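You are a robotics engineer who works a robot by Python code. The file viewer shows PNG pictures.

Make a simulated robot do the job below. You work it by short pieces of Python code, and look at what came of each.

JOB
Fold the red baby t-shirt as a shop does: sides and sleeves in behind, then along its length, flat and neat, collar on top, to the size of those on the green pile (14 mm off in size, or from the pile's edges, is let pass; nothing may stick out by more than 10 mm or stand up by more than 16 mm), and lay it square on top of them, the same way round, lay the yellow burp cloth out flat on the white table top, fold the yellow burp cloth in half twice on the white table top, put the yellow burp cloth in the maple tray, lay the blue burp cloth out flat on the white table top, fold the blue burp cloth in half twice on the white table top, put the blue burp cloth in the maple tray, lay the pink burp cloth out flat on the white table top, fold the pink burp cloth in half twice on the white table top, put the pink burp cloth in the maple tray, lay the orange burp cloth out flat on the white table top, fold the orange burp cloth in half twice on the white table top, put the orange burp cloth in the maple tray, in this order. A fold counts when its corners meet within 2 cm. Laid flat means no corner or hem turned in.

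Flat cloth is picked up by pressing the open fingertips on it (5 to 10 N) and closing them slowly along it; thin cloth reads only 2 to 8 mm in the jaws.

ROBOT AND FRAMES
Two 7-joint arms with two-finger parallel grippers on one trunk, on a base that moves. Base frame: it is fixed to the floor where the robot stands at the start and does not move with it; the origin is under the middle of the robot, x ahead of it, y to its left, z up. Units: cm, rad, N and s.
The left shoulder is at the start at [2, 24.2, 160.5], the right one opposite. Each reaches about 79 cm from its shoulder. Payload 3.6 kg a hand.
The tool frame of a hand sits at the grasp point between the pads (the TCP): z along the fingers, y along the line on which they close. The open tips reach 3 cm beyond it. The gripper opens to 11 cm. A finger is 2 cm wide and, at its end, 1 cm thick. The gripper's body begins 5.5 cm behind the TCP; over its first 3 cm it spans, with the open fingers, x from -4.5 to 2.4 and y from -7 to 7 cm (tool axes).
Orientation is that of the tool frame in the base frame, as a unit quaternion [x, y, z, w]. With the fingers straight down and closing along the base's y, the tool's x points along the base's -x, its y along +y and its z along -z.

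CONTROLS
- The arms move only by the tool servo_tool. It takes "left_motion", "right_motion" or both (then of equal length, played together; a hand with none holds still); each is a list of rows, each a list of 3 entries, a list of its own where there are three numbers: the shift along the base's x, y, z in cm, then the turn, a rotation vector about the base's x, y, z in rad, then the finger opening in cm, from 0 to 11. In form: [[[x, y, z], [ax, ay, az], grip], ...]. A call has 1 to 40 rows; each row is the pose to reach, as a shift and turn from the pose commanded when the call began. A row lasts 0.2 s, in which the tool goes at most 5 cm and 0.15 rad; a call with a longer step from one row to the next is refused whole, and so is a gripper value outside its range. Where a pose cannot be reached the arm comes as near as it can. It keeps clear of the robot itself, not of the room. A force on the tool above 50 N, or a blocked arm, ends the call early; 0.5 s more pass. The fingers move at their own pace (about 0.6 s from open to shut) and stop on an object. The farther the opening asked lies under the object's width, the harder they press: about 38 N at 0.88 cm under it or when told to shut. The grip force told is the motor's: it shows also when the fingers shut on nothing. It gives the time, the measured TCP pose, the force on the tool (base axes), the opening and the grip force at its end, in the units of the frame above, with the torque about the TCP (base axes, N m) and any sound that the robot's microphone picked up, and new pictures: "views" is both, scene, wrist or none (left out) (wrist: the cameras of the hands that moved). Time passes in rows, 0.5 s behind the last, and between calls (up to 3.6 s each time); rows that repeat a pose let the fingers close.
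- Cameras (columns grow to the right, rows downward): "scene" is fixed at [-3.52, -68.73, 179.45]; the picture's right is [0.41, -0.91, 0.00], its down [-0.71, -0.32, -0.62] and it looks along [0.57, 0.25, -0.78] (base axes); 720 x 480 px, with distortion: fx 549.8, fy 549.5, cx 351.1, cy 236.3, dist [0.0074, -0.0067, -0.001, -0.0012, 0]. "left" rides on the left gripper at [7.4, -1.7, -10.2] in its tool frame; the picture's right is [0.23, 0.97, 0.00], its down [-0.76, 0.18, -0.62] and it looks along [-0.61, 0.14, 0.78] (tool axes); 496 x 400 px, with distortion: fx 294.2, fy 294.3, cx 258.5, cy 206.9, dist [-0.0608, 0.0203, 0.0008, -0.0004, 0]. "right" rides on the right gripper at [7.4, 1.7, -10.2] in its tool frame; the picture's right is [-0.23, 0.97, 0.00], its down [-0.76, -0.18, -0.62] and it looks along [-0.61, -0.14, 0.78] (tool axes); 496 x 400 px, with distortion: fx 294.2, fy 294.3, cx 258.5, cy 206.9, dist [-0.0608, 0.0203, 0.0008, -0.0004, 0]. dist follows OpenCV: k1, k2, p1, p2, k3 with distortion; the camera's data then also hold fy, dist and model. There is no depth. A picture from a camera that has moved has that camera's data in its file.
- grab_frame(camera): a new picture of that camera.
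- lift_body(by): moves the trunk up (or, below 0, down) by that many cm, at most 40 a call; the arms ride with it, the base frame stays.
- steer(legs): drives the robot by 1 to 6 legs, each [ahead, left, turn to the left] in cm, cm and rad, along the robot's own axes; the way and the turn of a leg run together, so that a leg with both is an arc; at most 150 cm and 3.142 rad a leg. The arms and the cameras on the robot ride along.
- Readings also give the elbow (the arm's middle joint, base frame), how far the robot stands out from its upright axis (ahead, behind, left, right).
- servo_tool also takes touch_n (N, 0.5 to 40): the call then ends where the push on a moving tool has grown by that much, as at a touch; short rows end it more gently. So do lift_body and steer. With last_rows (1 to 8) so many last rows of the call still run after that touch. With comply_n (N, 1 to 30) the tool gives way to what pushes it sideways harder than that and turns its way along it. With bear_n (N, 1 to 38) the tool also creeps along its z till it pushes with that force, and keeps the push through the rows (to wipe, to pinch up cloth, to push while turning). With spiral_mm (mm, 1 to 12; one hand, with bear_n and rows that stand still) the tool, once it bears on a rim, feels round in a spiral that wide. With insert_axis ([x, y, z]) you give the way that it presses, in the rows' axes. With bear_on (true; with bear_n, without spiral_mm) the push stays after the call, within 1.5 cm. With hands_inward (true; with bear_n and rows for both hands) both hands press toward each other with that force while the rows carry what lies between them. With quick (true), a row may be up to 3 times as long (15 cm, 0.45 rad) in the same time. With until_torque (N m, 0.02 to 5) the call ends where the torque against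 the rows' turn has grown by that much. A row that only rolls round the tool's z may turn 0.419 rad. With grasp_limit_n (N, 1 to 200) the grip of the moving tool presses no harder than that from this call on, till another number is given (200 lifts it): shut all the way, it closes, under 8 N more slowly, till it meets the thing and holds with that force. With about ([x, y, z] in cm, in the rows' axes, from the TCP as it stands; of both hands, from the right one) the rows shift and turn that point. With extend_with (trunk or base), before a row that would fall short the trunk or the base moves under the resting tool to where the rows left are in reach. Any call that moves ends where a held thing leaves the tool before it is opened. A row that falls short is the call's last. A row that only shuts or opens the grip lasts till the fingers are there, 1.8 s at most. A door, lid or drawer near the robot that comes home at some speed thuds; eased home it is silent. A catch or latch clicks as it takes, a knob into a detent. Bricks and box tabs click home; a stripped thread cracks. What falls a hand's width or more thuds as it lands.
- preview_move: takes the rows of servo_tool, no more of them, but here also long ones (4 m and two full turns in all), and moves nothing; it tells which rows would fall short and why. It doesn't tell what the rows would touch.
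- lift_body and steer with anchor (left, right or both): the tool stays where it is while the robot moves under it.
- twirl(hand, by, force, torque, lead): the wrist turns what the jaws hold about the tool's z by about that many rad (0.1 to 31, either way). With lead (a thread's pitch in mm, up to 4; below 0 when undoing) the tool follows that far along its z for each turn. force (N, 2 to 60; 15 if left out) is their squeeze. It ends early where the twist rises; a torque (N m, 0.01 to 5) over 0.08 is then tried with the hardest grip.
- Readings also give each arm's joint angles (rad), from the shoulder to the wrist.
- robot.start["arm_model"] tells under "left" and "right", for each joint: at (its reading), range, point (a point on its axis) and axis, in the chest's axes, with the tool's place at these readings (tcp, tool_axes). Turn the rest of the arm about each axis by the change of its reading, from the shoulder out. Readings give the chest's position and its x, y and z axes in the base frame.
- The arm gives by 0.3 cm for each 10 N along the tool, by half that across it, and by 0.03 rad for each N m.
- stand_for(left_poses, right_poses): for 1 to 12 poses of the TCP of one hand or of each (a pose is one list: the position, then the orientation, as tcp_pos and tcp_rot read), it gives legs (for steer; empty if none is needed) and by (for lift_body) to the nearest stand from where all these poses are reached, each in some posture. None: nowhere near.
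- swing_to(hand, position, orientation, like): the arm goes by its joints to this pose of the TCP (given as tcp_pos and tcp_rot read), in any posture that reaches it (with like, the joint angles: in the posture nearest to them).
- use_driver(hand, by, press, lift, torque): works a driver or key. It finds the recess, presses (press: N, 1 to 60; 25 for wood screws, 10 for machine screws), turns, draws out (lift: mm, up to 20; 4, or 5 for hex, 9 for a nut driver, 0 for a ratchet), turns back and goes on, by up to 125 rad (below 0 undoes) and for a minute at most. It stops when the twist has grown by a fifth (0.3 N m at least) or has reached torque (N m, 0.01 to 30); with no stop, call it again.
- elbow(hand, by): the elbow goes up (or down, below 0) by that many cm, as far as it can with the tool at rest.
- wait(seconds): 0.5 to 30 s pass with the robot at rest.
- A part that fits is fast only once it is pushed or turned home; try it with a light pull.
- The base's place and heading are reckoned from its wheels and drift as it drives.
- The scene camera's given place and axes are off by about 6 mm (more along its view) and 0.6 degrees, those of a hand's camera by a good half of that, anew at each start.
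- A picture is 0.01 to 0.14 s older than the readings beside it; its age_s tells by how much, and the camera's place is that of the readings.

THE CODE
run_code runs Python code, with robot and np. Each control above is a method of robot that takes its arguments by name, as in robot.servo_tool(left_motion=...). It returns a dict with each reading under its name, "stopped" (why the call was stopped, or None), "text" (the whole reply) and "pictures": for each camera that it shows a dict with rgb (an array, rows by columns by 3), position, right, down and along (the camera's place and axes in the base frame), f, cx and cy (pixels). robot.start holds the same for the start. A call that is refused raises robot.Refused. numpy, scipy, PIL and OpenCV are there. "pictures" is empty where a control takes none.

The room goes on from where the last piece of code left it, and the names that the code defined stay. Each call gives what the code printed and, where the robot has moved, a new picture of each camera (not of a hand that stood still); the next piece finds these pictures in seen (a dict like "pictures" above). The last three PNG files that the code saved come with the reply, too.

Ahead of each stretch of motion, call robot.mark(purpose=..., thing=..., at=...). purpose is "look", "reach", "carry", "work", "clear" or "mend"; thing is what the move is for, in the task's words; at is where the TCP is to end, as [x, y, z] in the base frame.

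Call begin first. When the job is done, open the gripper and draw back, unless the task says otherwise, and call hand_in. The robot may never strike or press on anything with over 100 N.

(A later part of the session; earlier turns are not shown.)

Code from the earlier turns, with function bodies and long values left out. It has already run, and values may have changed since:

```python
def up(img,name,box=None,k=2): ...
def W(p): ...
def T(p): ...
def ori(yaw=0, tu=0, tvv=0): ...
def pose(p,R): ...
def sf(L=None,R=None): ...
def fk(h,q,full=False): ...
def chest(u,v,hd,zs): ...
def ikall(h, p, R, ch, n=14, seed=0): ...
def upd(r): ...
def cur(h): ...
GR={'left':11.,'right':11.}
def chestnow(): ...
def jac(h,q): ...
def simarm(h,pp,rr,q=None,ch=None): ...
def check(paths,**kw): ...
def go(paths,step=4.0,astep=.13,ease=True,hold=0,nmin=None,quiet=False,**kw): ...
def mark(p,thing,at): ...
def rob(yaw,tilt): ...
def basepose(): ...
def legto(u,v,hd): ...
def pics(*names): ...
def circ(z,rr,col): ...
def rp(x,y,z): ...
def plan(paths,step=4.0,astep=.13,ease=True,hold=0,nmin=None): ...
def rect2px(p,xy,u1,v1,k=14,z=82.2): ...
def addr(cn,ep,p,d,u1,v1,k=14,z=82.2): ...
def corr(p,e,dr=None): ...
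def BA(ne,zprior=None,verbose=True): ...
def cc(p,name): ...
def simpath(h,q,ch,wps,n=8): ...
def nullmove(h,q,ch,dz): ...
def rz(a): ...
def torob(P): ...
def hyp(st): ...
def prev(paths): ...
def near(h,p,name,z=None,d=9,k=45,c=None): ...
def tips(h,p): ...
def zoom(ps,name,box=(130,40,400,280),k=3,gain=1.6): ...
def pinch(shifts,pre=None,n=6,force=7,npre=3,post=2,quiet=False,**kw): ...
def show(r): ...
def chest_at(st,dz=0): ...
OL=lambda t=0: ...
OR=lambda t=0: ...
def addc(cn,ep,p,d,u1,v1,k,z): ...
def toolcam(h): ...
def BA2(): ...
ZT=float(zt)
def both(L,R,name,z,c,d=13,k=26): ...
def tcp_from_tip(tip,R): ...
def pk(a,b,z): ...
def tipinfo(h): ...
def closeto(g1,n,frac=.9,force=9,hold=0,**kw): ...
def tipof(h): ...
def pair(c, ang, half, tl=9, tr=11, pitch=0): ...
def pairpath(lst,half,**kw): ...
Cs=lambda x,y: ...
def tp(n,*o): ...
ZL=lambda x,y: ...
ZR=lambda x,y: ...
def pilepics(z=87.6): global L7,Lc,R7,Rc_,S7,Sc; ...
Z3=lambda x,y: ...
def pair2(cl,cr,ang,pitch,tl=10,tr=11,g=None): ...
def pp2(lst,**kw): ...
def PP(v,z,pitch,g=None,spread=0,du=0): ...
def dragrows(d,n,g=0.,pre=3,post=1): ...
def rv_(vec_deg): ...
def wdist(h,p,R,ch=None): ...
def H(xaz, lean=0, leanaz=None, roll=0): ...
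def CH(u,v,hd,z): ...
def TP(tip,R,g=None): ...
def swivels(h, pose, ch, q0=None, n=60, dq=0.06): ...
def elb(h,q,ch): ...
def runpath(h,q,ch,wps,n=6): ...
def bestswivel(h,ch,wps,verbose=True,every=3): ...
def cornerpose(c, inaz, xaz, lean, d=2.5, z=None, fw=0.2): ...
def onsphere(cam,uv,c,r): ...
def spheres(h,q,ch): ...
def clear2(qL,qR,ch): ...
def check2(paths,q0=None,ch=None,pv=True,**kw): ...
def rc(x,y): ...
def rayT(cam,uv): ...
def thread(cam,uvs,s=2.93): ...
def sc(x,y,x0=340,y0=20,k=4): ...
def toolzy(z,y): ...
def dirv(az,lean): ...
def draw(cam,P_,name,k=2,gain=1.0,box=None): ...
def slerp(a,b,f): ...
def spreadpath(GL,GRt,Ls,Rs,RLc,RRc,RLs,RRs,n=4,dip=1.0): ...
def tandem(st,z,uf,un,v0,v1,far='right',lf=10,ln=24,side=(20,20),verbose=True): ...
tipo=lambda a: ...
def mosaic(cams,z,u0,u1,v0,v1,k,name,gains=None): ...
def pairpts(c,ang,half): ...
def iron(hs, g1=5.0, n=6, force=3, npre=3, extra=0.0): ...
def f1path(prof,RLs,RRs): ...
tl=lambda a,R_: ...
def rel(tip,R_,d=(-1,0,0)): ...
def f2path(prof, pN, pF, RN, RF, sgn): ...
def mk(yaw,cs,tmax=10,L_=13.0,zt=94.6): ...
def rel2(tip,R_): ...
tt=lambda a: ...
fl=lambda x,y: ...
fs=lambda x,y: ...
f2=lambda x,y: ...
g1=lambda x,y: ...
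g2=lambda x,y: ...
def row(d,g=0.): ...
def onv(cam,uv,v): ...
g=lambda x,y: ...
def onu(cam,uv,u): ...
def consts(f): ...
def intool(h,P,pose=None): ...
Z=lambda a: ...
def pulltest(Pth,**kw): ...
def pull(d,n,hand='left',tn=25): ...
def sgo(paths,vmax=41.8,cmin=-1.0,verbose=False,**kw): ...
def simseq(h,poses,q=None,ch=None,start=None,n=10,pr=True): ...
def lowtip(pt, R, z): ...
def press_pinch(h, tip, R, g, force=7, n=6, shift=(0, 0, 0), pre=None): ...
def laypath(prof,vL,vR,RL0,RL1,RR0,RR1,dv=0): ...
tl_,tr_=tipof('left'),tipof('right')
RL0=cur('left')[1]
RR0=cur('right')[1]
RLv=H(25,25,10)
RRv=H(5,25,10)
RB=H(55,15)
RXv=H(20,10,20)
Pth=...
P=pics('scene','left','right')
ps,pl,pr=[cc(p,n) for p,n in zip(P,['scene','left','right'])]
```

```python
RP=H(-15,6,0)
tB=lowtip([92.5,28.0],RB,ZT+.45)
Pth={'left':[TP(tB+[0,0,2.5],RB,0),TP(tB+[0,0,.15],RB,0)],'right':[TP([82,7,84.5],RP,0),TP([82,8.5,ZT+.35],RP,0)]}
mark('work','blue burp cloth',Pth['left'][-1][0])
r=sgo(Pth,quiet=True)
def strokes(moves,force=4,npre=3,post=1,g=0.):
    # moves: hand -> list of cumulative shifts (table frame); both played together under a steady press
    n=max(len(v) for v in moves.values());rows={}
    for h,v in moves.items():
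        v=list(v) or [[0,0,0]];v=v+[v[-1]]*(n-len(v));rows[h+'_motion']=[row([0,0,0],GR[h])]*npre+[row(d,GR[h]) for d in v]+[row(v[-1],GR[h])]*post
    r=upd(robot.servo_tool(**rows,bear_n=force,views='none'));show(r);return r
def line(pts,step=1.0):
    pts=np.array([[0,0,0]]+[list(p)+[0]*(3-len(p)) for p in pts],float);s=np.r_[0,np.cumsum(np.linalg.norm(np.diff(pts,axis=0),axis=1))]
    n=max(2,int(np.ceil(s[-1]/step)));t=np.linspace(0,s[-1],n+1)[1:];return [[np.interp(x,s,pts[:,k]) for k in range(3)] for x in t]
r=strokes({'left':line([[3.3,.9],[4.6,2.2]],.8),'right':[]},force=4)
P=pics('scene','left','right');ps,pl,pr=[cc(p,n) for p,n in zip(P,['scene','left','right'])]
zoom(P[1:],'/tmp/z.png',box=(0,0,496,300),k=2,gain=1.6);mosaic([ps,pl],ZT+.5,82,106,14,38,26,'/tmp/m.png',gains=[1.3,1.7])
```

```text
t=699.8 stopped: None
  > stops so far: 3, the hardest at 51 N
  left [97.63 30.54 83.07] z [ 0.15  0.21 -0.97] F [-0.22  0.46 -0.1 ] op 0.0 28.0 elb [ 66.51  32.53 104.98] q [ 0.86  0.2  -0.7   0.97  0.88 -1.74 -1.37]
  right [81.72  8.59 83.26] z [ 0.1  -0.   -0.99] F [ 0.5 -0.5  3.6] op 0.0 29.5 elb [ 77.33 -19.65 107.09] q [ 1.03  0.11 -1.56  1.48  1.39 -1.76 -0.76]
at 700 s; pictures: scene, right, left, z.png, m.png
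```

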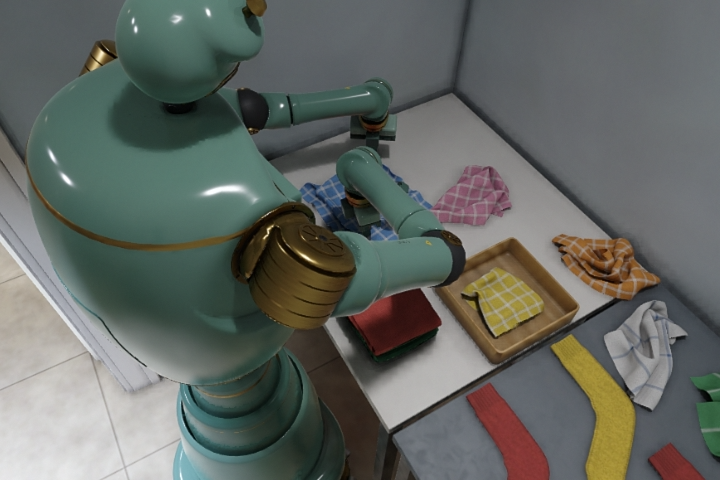

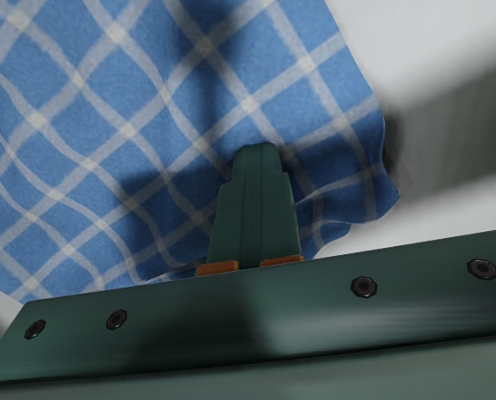

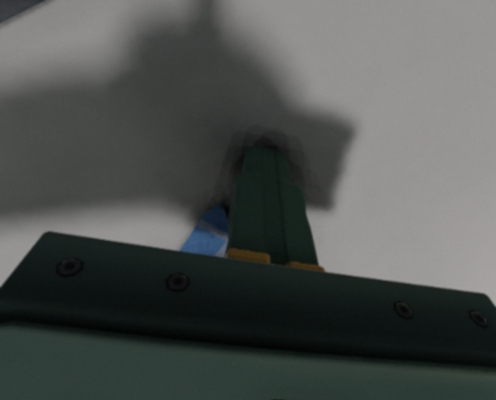

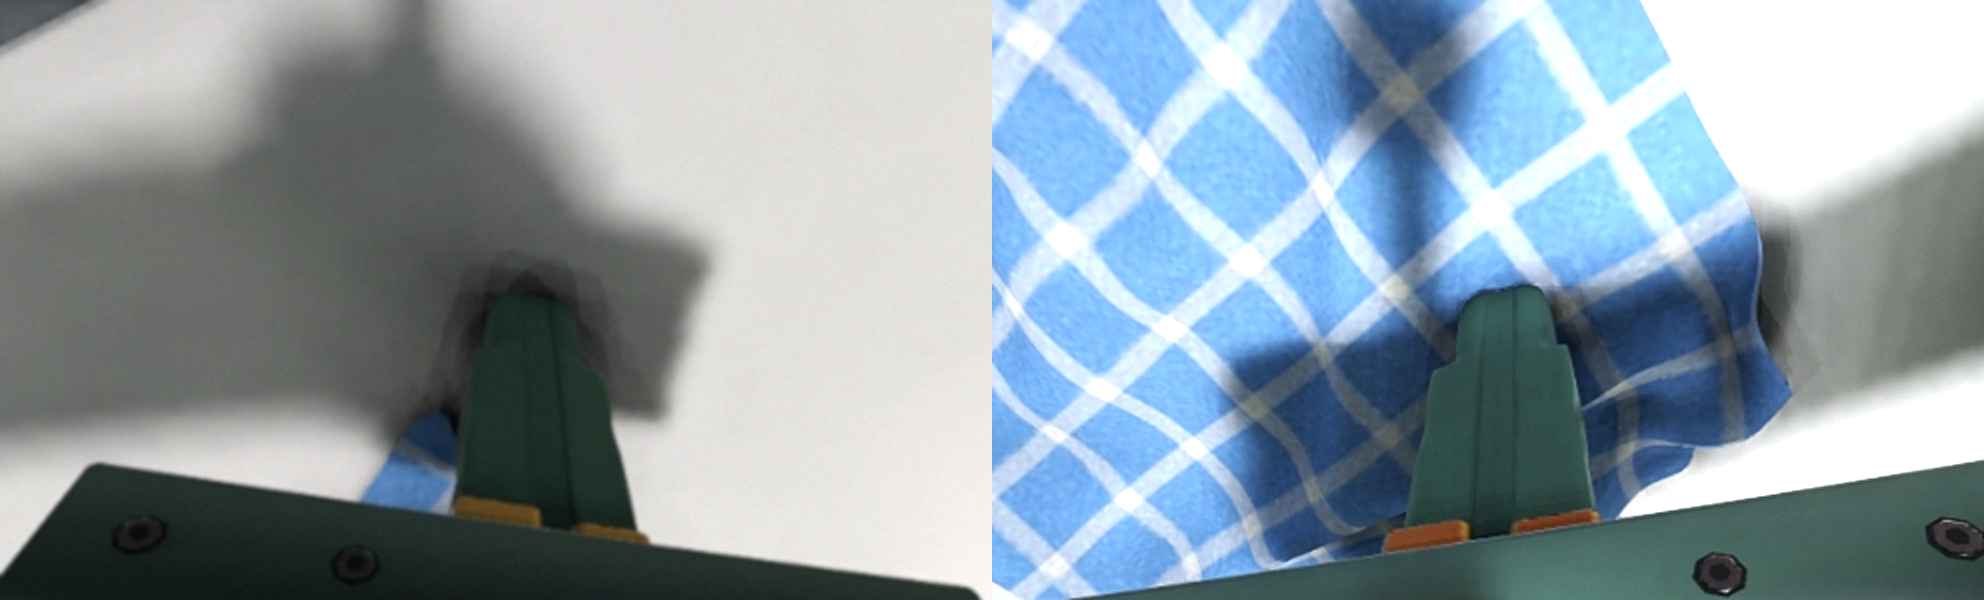

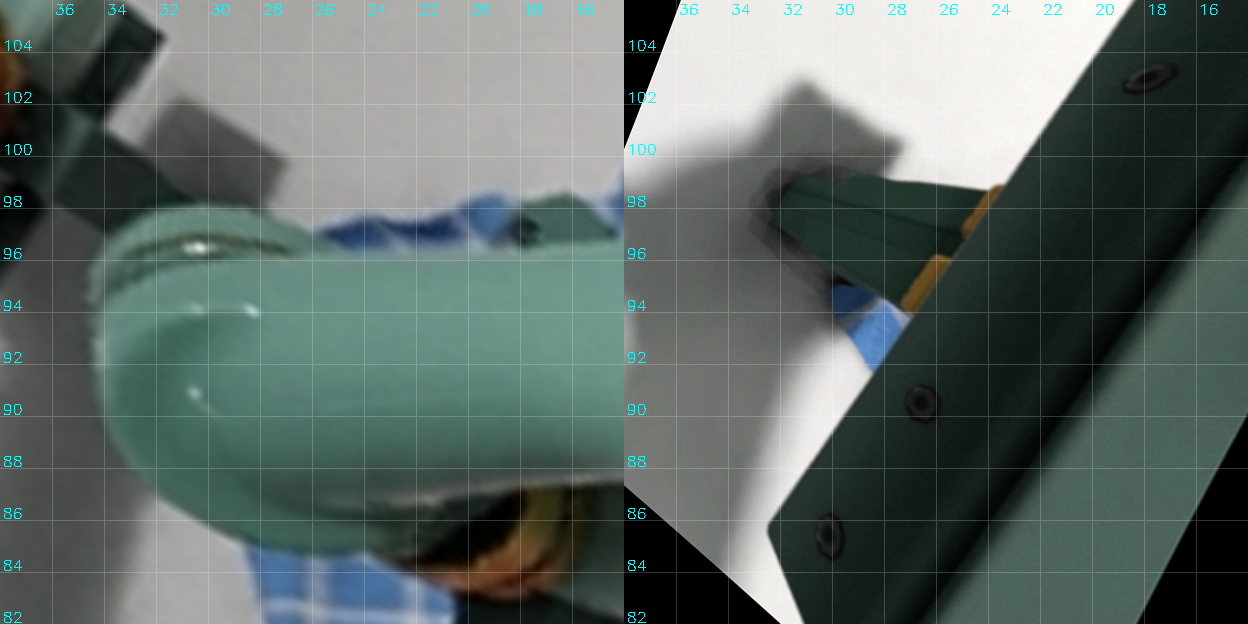

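```python
RB2=H(20,18,30)
Pth={'left':[TP(tipof('left')+[0,0,3],RB,0),TP([98.5,26.5,88.5],RB2,0)]}
mark('clear','blue burp cloth',Pth['left'][-1][0])
r=sgo(Pth,quiet=True)
P=pics('scene','left','right');ps,pl,pr=[cc(p,n) for p,n in zip(P,['scene','left','right'])]
zoom([P[1]],'/tmp/zl.png',box=(60,80,400,290),k=4,gain=1.8);mosaic([pl],ZT+.6,82,104,14,36,36,'/tmp/m.png',gains=[1.7])
```

```text
at 702 s; pictures: scene, left, zl.png, m.png
```

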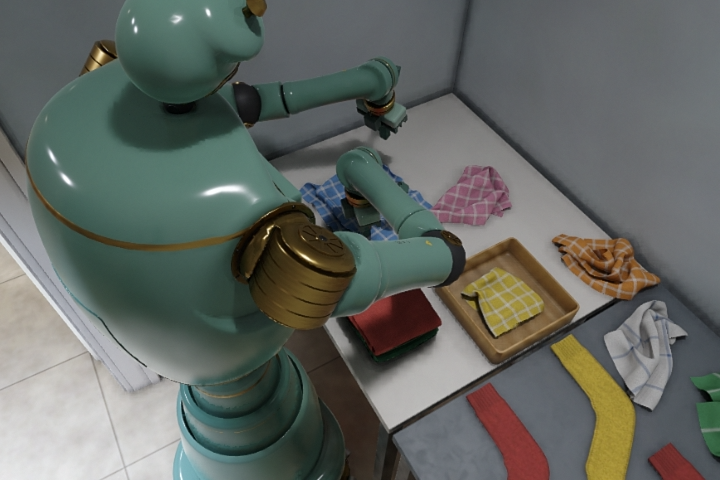

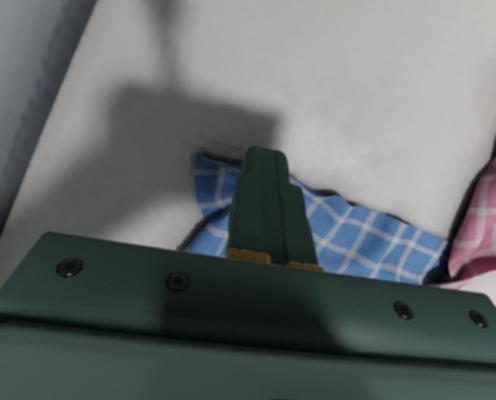

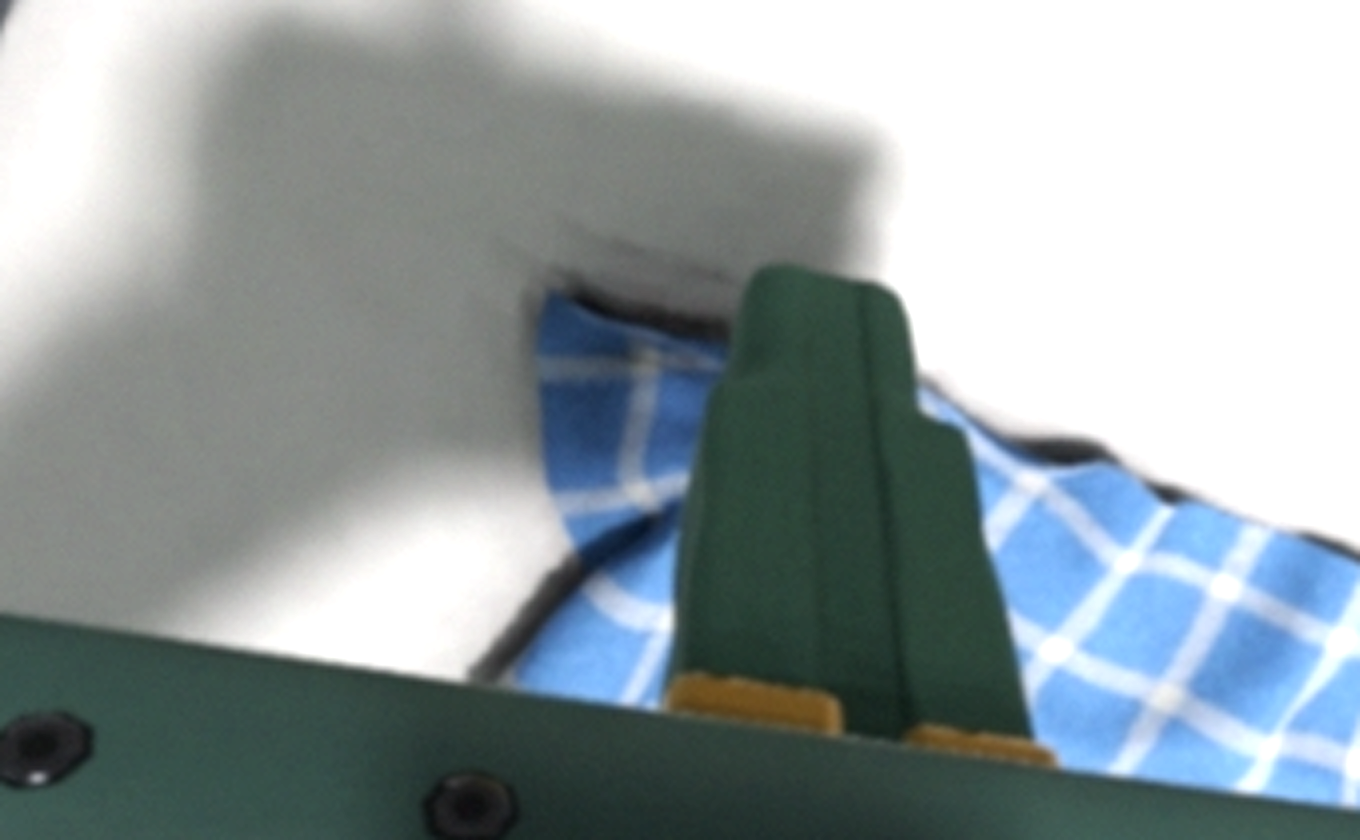

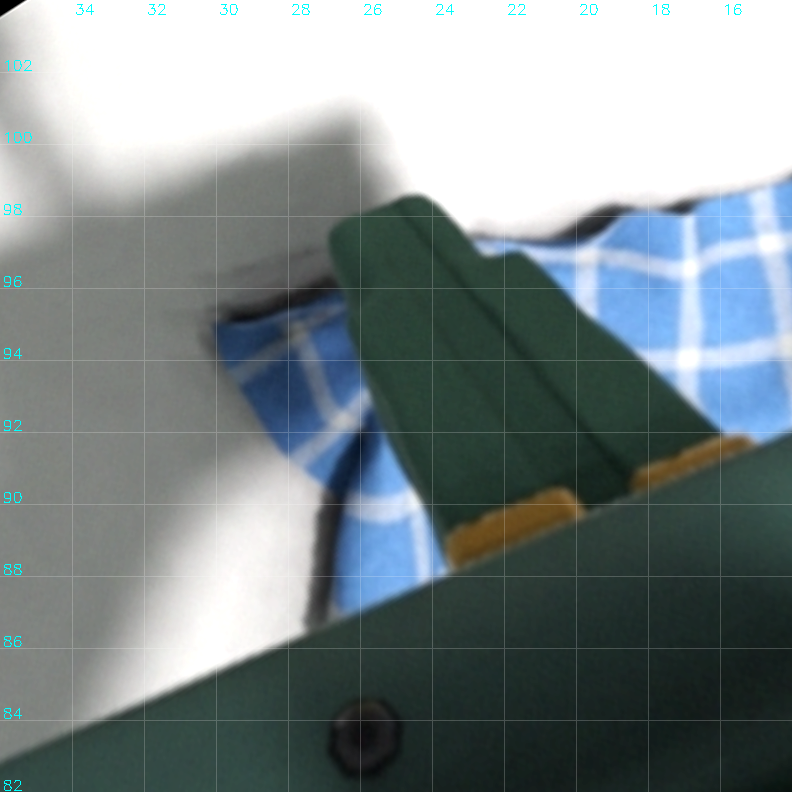

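```python
RB=H(10,8,10)
for xaz,lean in[(45,30),(20,30),(60,35)]:
    RC=H(xaz,lean,80)
    tC=np.array([75.9,27.3,ZT+.8]);tB=np.array([92.9,27.9,ZT+.45])
    Pth={'left':[TP([96,27.5,86],slerp(RB2,RB,.5),0),TP([94,27.9,83.5],RB,0),TP(tB+[0,0,1.5],RB,0),TP(tB,RB,0),TP(tB+[4,.5,0],RB,0)],
         'right':[TP([81.5,10,84],RP,0),TP([78,20,86],slerp(RP,RC,.7),0),TP(tC+[0,-.5,2.5],RC,0),TP(tC,RC,0),TP(tC+[-4,0,0],RC,0)]}
    check2(Pth)
```

```text
14 rows: every row is in reach
  left q_end [ 0.86  0.26 -0.74  1.05  1.11 -1.72 -2.15] elb [ 65.8  34.3 105. ] | arm max v 42.8, elbow min z 102.9, q2min 0.26 q4min 1.05 q6 -1.97..-1.72 err 0.0
  right q_end [ 0.91 -0.16 -1.66  1.35  0.94 -1.15 -1.8 ] elb [ 72.7 -11.9 104.8] | arm max v 28.8, elbow min z 104.8, q2min -0.16 q4min 1.25 q6 -1.86..-1.08 err 0.0
  clearance 1.2 (9, 24) row 10
11 rows: every row is in reach
  left q_end [ 0.86  0.26 -0.74  1.05  1.11 -1.72 -2.15] elb [ 65.8  34.3 105. ] | arm max v 42.8, elbow min z 102.9, q2min 0.26 q4min 1.05 q6 -1.97..-1.72 err 0.0
  right q_end [ 0.86 -0.15 -1.6   1.35  0.92 -1.19 -1.4 ] elb [ 71.8 -12.1 103.8] | arm max v 28.8, elbow min z 103.8, q2min -0.15 q4min 1.25 q6 -1.86..-1.12 err 0.0
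  clearance 3.2 (19, 24) row 8
16 rows: every row is in reach
  left q_end [ 0.86  0.26 -0.74  1.05  1.11 -1.72 -2.15] elb [ 65.8  34.3 105. ] | arm max v 42.8, elbow min z 102.9, q2min 0.26 q4min 1.05 q6 -1.97..-1.72 err 0.0
  right q_end [ 0.94 -0.11 -1.72  1.4   0.85 -1.01 -2.  ] elb [ 73.6 -13.1 105. ] | arm max v 28.7, elbow min z 105.0, q2min -0.11 q4min 1.30 q6 -1.86..-0.93 err 0.0
  clearance 1.1 (9, 24) row 12
at 702 s; pictures: scene
```

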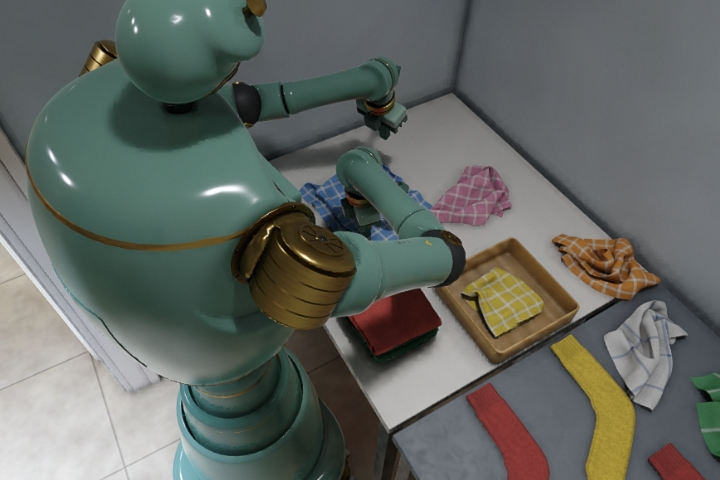

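```python
RB=H(40,12,50);RC=H(20,30,80)
tB=lowtip([92.9,27.8],RB,ZT+.3)
Pth={'left':[TP([96.5,27,86.5],slerp(RB2,RB,.4),0),TP([94.5,27.8,84.5],RB,0),TP(tB+[0,0,2.8],RB,0)],
     'right':[TP([81.5,10,84],RP,0),TP([78.5,19,87],slerp(RP,RC,.7),0),TP([76.5,24,85.5],RC,0)]}
mark('work','blue burp cloth',Pth['right'][-1][0])
r=sgo(Pth)
P=pics('scene','left','right');ps,pl,pr=[cc(p,n) for p,n in zip(P,['scene','left','right'])]
zoom(P[1:],'/tmp/z.png',box=(0,0,496,300),k=2,gain=1.7);mosaic([ps,pr],ZT+.8,68,92,14,38,30,'/tmp/m.png',gains=[1.3,1.9])
```

```text
t=704.2 stopped: None
  > stops so far: 3, the hardest at 51 N
  left [93.29 28.01 86.04] z [ 0.13  0.15 -0.98] F [0.58 0.56 0.  ] op 0.0 27.7 elb [ 63.25  34.24 102.81] q [ 0.75  0.28 -0.68  1.33  1.07 -2.02 -1.4 ]
  right [76.46 22.6  87.87] z [ 0.09  0.49 -0.87] F [-0.7   0.11  0.2 ] op 0.0 29.6 elb [ 75.81 -15.67 106.13] q [ 0.98 -0.02 -1.53  1.51  1.08 -1.26 -1.43]
at 704 s; pictures: scene, right, left, z.png, m.png
```

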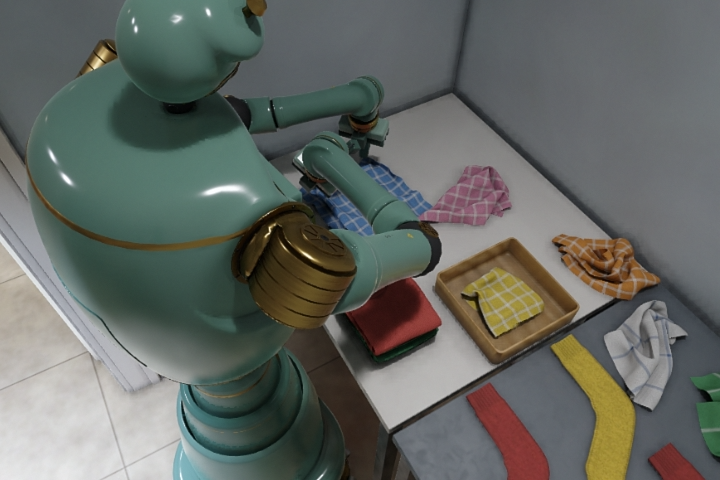

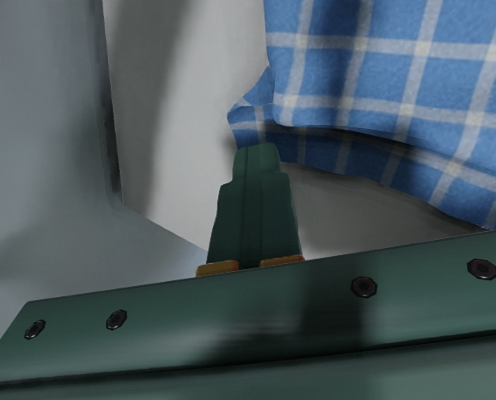

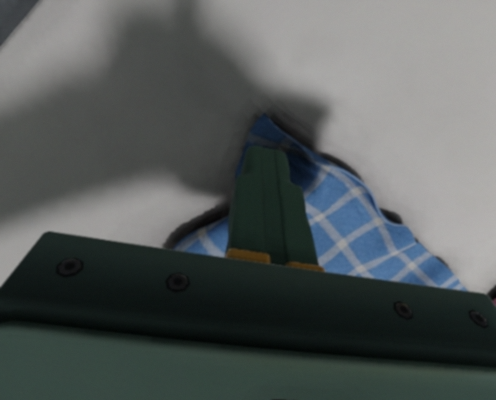

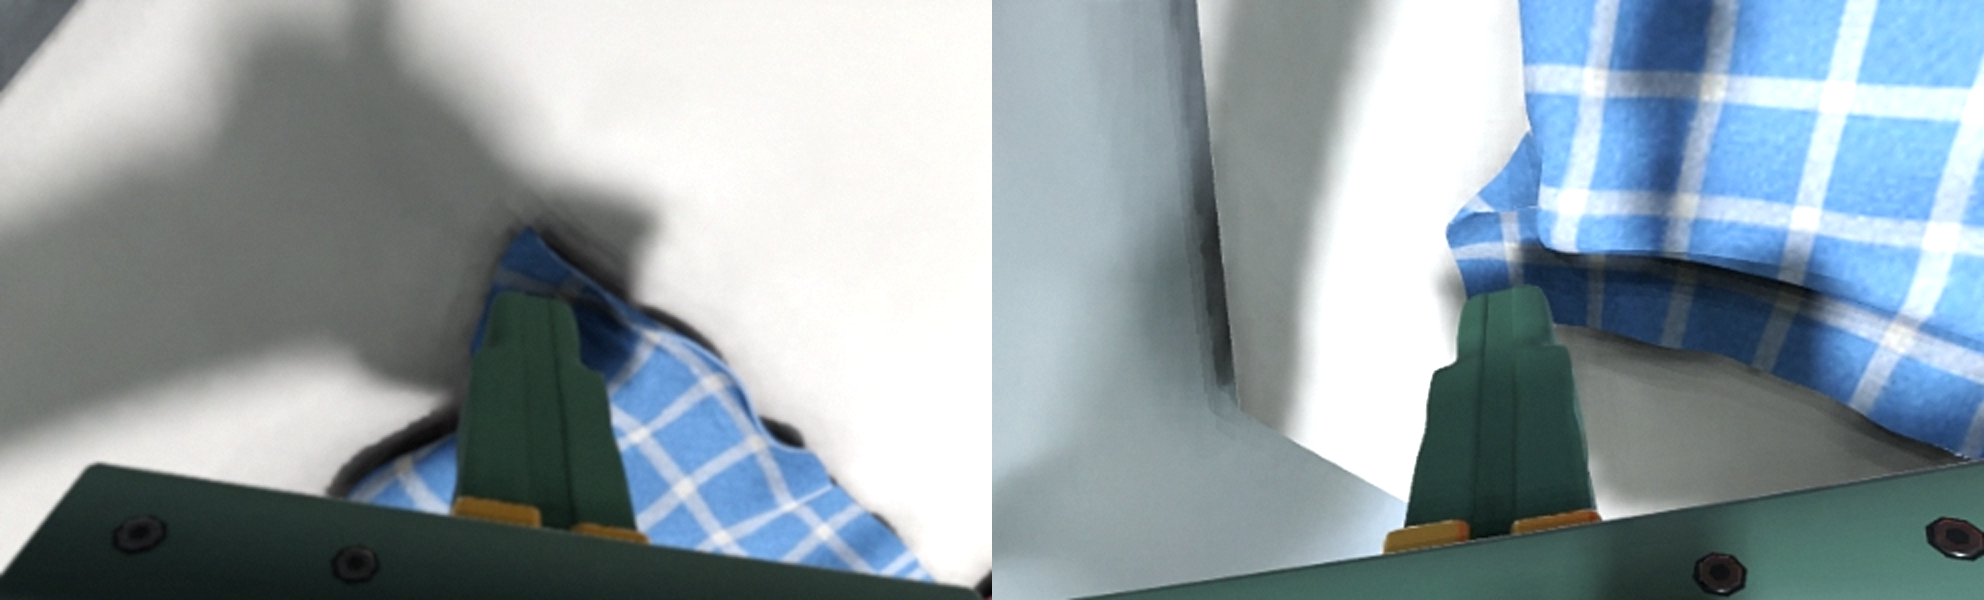

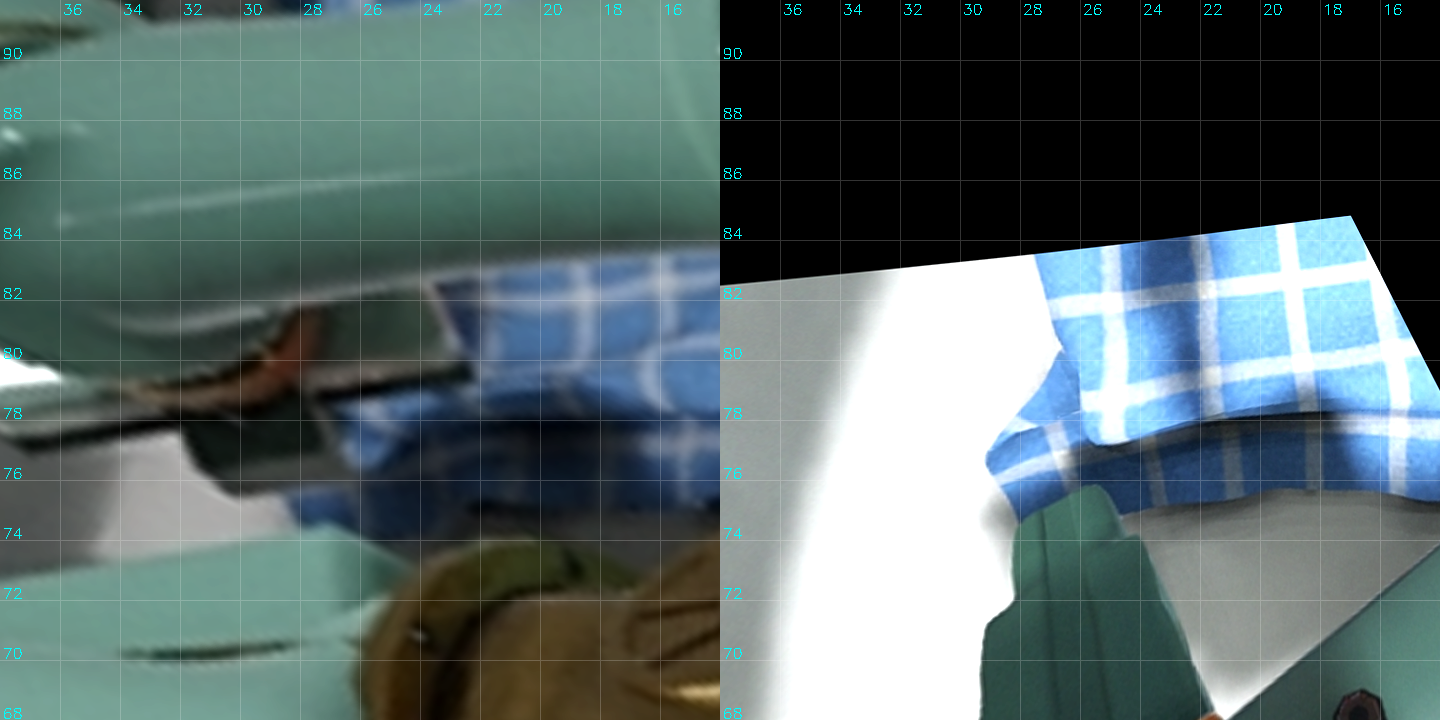

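```python
tC=lowtip([75.9,26.9],RC,ZT+.3);tC=np.array([75.9,27.5,ZT+.85])
Pth={'left':[TP(tB+[0,0,.1],RB,0)],'right':[TP(tC,RC,0)]}
mark('work','blue burp cloth',tcp_from_tip(tC+[-3,1,0],RC))
r=sgo({'left':[TP(tB+[0,0,1.5],RB,0),TP(tB+[0,0,.1],RB,0)],'right':[TP(tC+[0,-.3,1.8],RC,0),TP(tC,RC,0)]},quiet=True)
r=strokes({'left':line([[3.2,1.5]],.6),'right':line([[-2.9,1.2]],.55)},force=6)
P=pics('scene','left','right');ps,pl,pr=[cc(p,n) for p,n in zip(P,['scene','left','right'])]
zoom(P[1:],'/tmp/z.png',box=(0,0,496,300),k=2,gain=1.7)
```

```text
t=707.9 stopped: None
  > stops so far: 3, the hardest at 51 N
  left [96.32 29.46 83.29] z [ 0.13  0.16 -0.98] F [-2.43 -0.92  4.4 ] op 0.0 27.7 elb [ 65.71  33.53 104.67] q [ 0.84  0.23 -0.73  1.04  0.98 -1.79 -1.57]
  right [72.59 27.36 83.28] z [ 0.09  0.49 -0.86] F [ 1.06 -0.59  3.7 ] op 0.0 29.5 elb [ 71.58 -10.51 104.83] q [ 0.88 -0.21 -1.59  1.25  0.94 -1.15 -1.44]
at 708 s; pictures: scene, right, left, z.png
```

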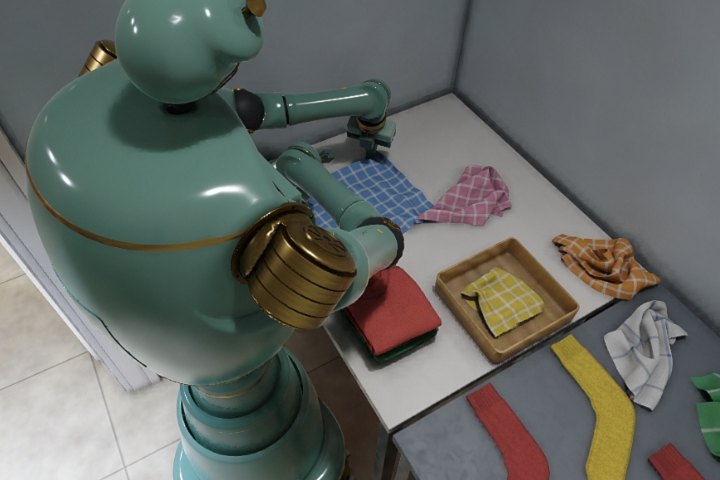

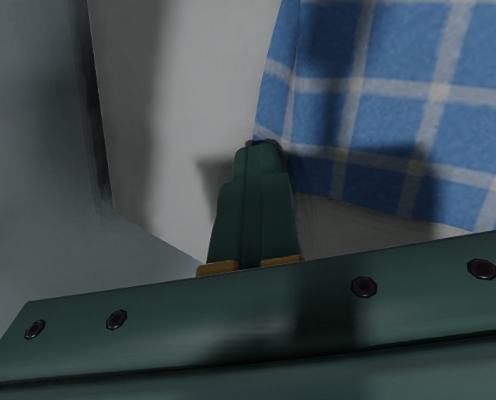

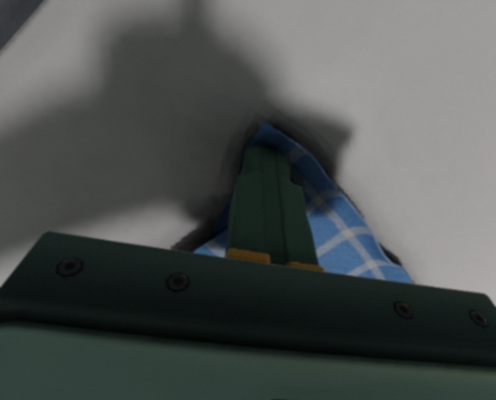

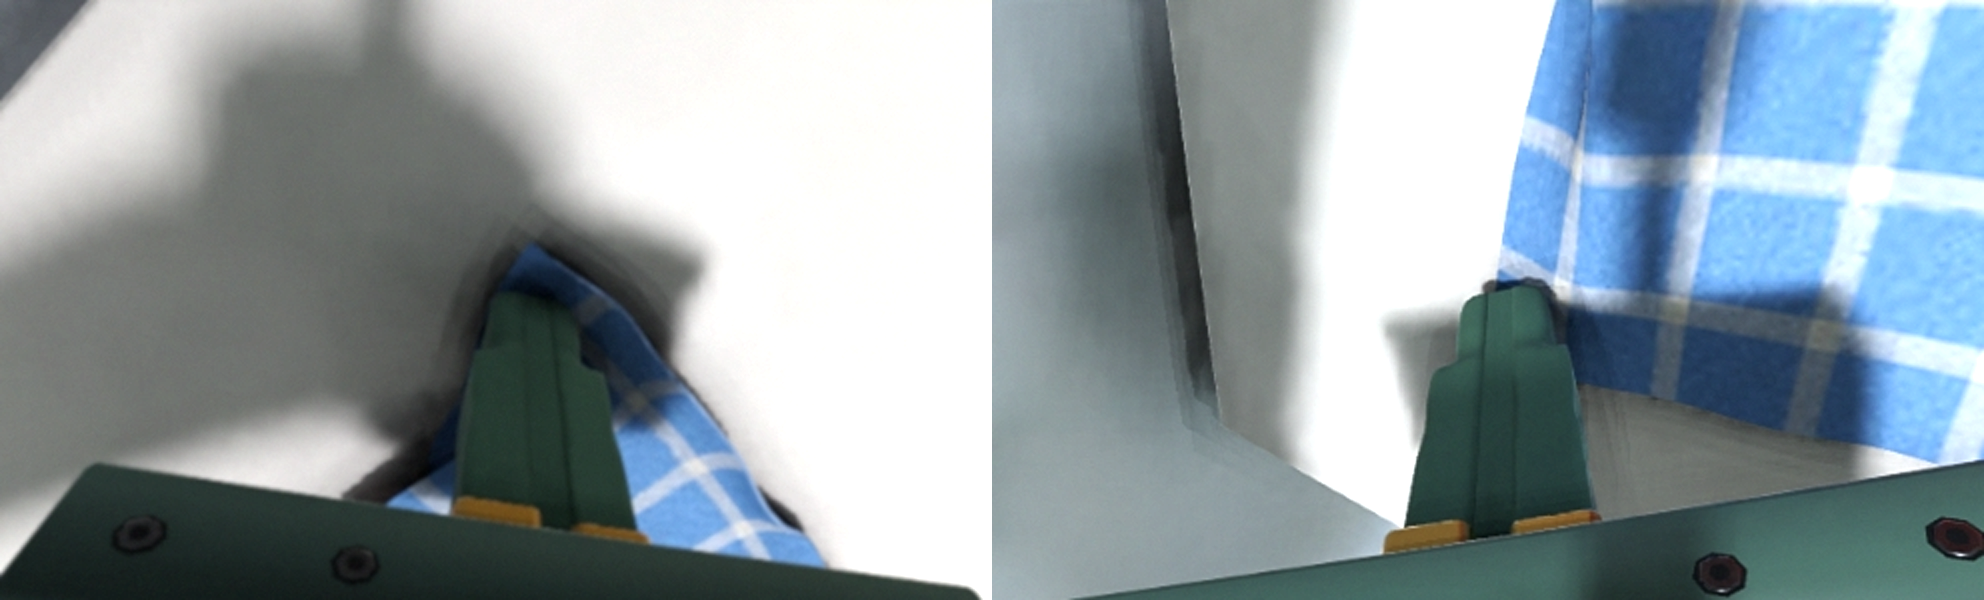

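```python
mosaic([ps],ZT+.5,68,108,-4,38,22,'/tmp/m.png',gains=[1.35])
```

```text
at 708 s; pictures: m.png
```

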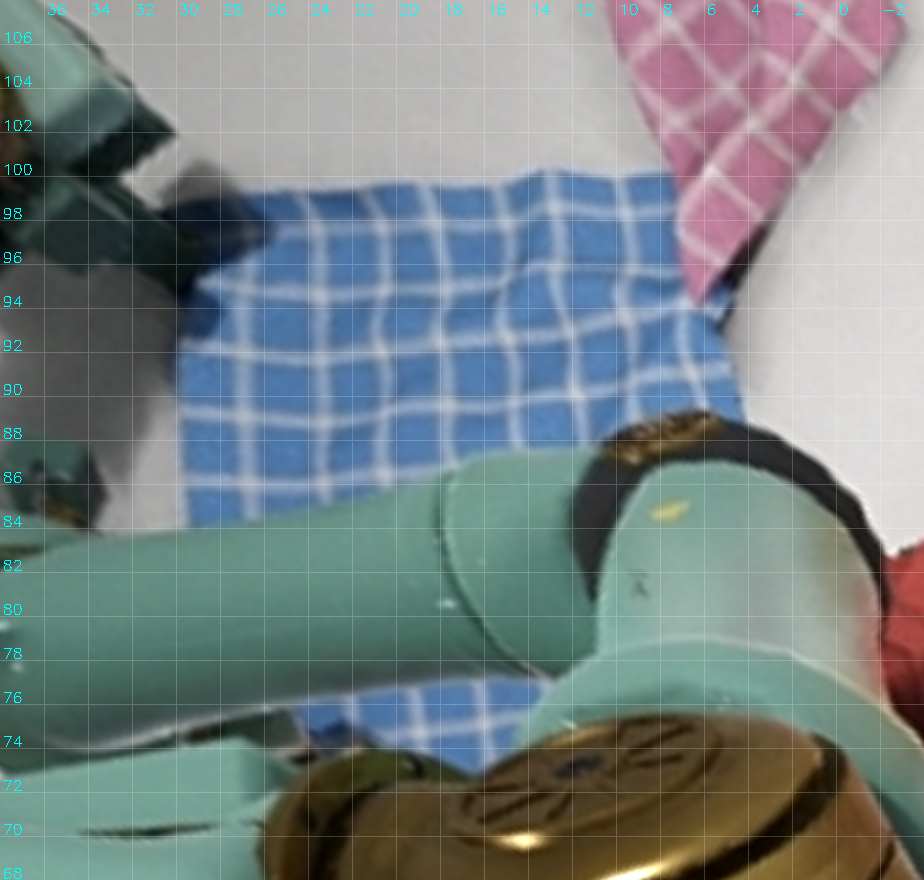

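```python
t=tipof('right');RQ=H(-10,12,10)
Pth={'right':[TP(t+[-1.2,1.3,0],RC,0),TP(t+[-1.6,1.2,2.5],RC,0),TP([80,17,88],slerp(RC,RQ,.5),0),TP([89,8,85],RQ,0),TP([91.2,6.4,83],RQ,0)]}
check2(Pth)
mark('work','blue burp cloth',Pth['right'][-1][0])
r=sgo(Pth,step=[1,2.5,4,4,3])
P=pics('scene','left','right');ps,pl,pr=[cc(p,n) for p,n in zip(P,['scene','left','right'])]
mosaic([ps,pr],ZT+.5,68,108,-4,38,18,'/tmp/m.png',gains=[1.35,1.3]);up(P[2]['rgb'],'/tmp/r.png')
```

```text
12 rows: every row is in reach
  right q_end [ 1.05  0.18 -1.41  1.4   1.3  -1.71 -1.07] elb [ 78.1 -21.8 108.1] | arm max v 31.6, elbow min z 104.6, q2min -0.25 q4min 1.21 q6 -1.80..-1.14 err 0.0
  clearance 1.2 (6, 14) row 3
t=711.2 stopped: None
  > stops so far: 3, the hardest at 51 N
  left [96.42 29.44 83.13] z [ 0.14  0.16 -0.98] F [-1.42 -0.43  4.  ] op 0.0 28.1 elb [ 65.71  33.53 104.67] q [ 0.84  0.23 -0.73  1.04  0.97 -1.78 -1.57]
  right [90.59  6.01 85.84] z [ 0.2   0.04 -0.98] F [ 0.32  0.24 -0.1 ] op 0.0 29.8 elb [ 78.4  -21.95 108.58] q [ 1.07  0.19 -1.43  1.4   1.32 -1.69 -1.08]
at 711 s; pictures: scene, right, m.png, r.png
```

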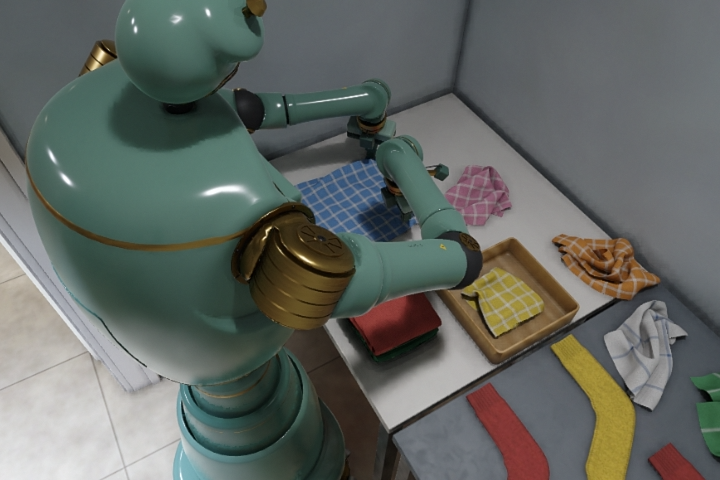

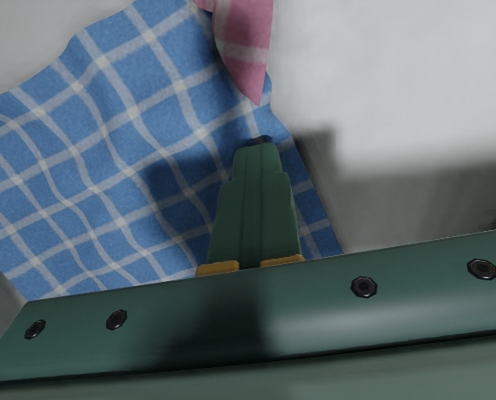

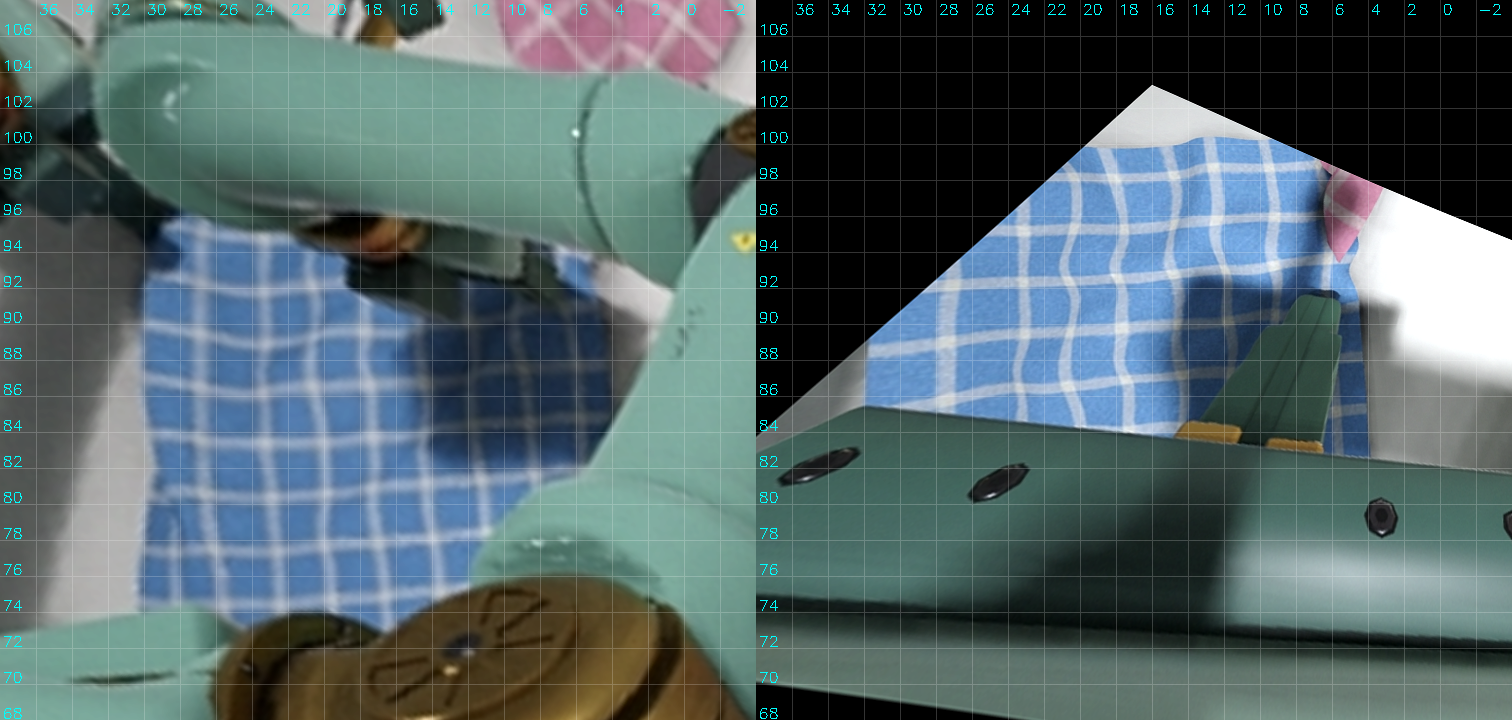

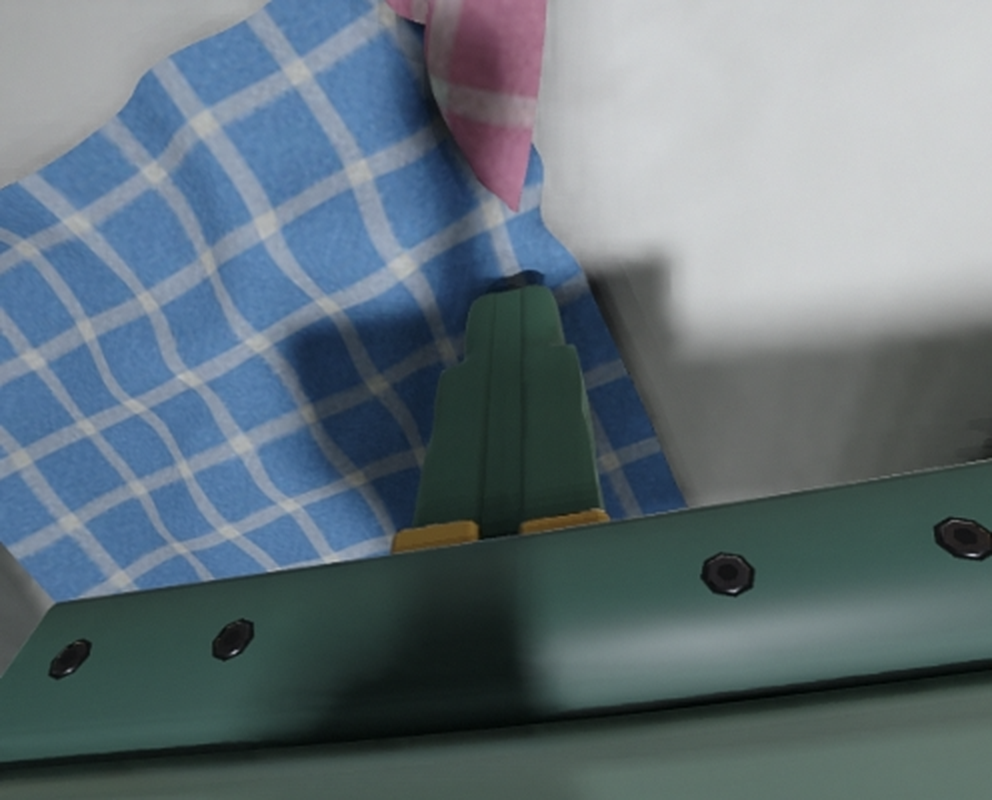

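```python
mark('work','blue burp cloth',[90.6,4.5,83])
r=sgo({'right':[TP([91.2,6.6,ZT+.55],RQ,0)]},quiet=True,nmin=3)
r=strokes({'right':line([[.1,-1.7]],.5)},force=4,npre=3)
t=tipof('left');RE=H(80,8,80)
Pth={'left':[TP(t+[1.6,1.4,0],RB,0),TP(t+[2,1.4,2.5],RB,0),TP([92,27.5,87],slerp(RB,RE,.6),0),TP([87,26.5,86],RE,0)]}
check2(Pth)
mark('work','blue burp cloth',Pth['left'][-1][0])
r=sgo(Pth,step=[1,2.5,4,4])
P=pics('scene','left','right');ps,pl,pr=[cc(p,n) for p,n in zip(P,['scene','left','right'])]
mosaic([ps,pl,pr],ZT+.5,70,104,0,36,15,'/tmp/m.png',gains=[1.35,1.7,1.3]);zoom(P[1:],'/tmp/z.png',box=(0,0,496,300),k=2,gain=1.6)
```

```text
t=714.1 stopped: None
  > stops so far: 3, the hardest at 51 N
  left [96.42 29.44 83.14] z [ 0.14  0.16 -0.98] F [0.16 0.62 3.4 ] op 0.0 28.4 elb [ 65.71  33.53 104.67] q [ 0.84  0.23 -0.73  1.04  0.97 -1.78 -1.57]
  right [90.77  5.02 83.36] z [ 0.2   0.04 -0.98] F [-1.43  0.93  2.6 ] op 0.0 29.7 elb [ 77.89 -22.67 107.68] q [ 1.03  0.21 -1.44  1.36  1.26 -1.61 -1.13]
9 rows: every row is in reach
  left q_end [ 0.56  0.17 -0.44  1.61  1.29 -2.61 -0.41] elb [59.9 31.1 99.3] | arm max v 39.3, elbow min z 99.3, q2min 0.17 q4min 0.94 q6 -2.61..-1.72 err 0.0
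  clearance 8.4 (19, 14) row 8
t=716.8 stopped: None
  > stops so far: 3, the hardest at 51 N
  left [86.96 26.24 89.08] z [ 0.02  0.14 -0.99] F [-0.32 -0.24 -0.2 ] op 0.0 27.6 elb [59.77 31.34 98.97] q [ 0.56  0.17 -0.44  1.62  1.3  -2.62 -0.41]
  right [90.79  5.01 83.35] z [ 0.2   0.04 -0.98] F [-0.06  0.58  4.5 ] op 0.0 29.1 elb [ 77.89 -22.67 107.68] q [ 1.03  0.21 -1.44  1.36  1.26 -1.62 -1.13]
at 717 s; pictures: scene, right, left, m.png, z.png
```

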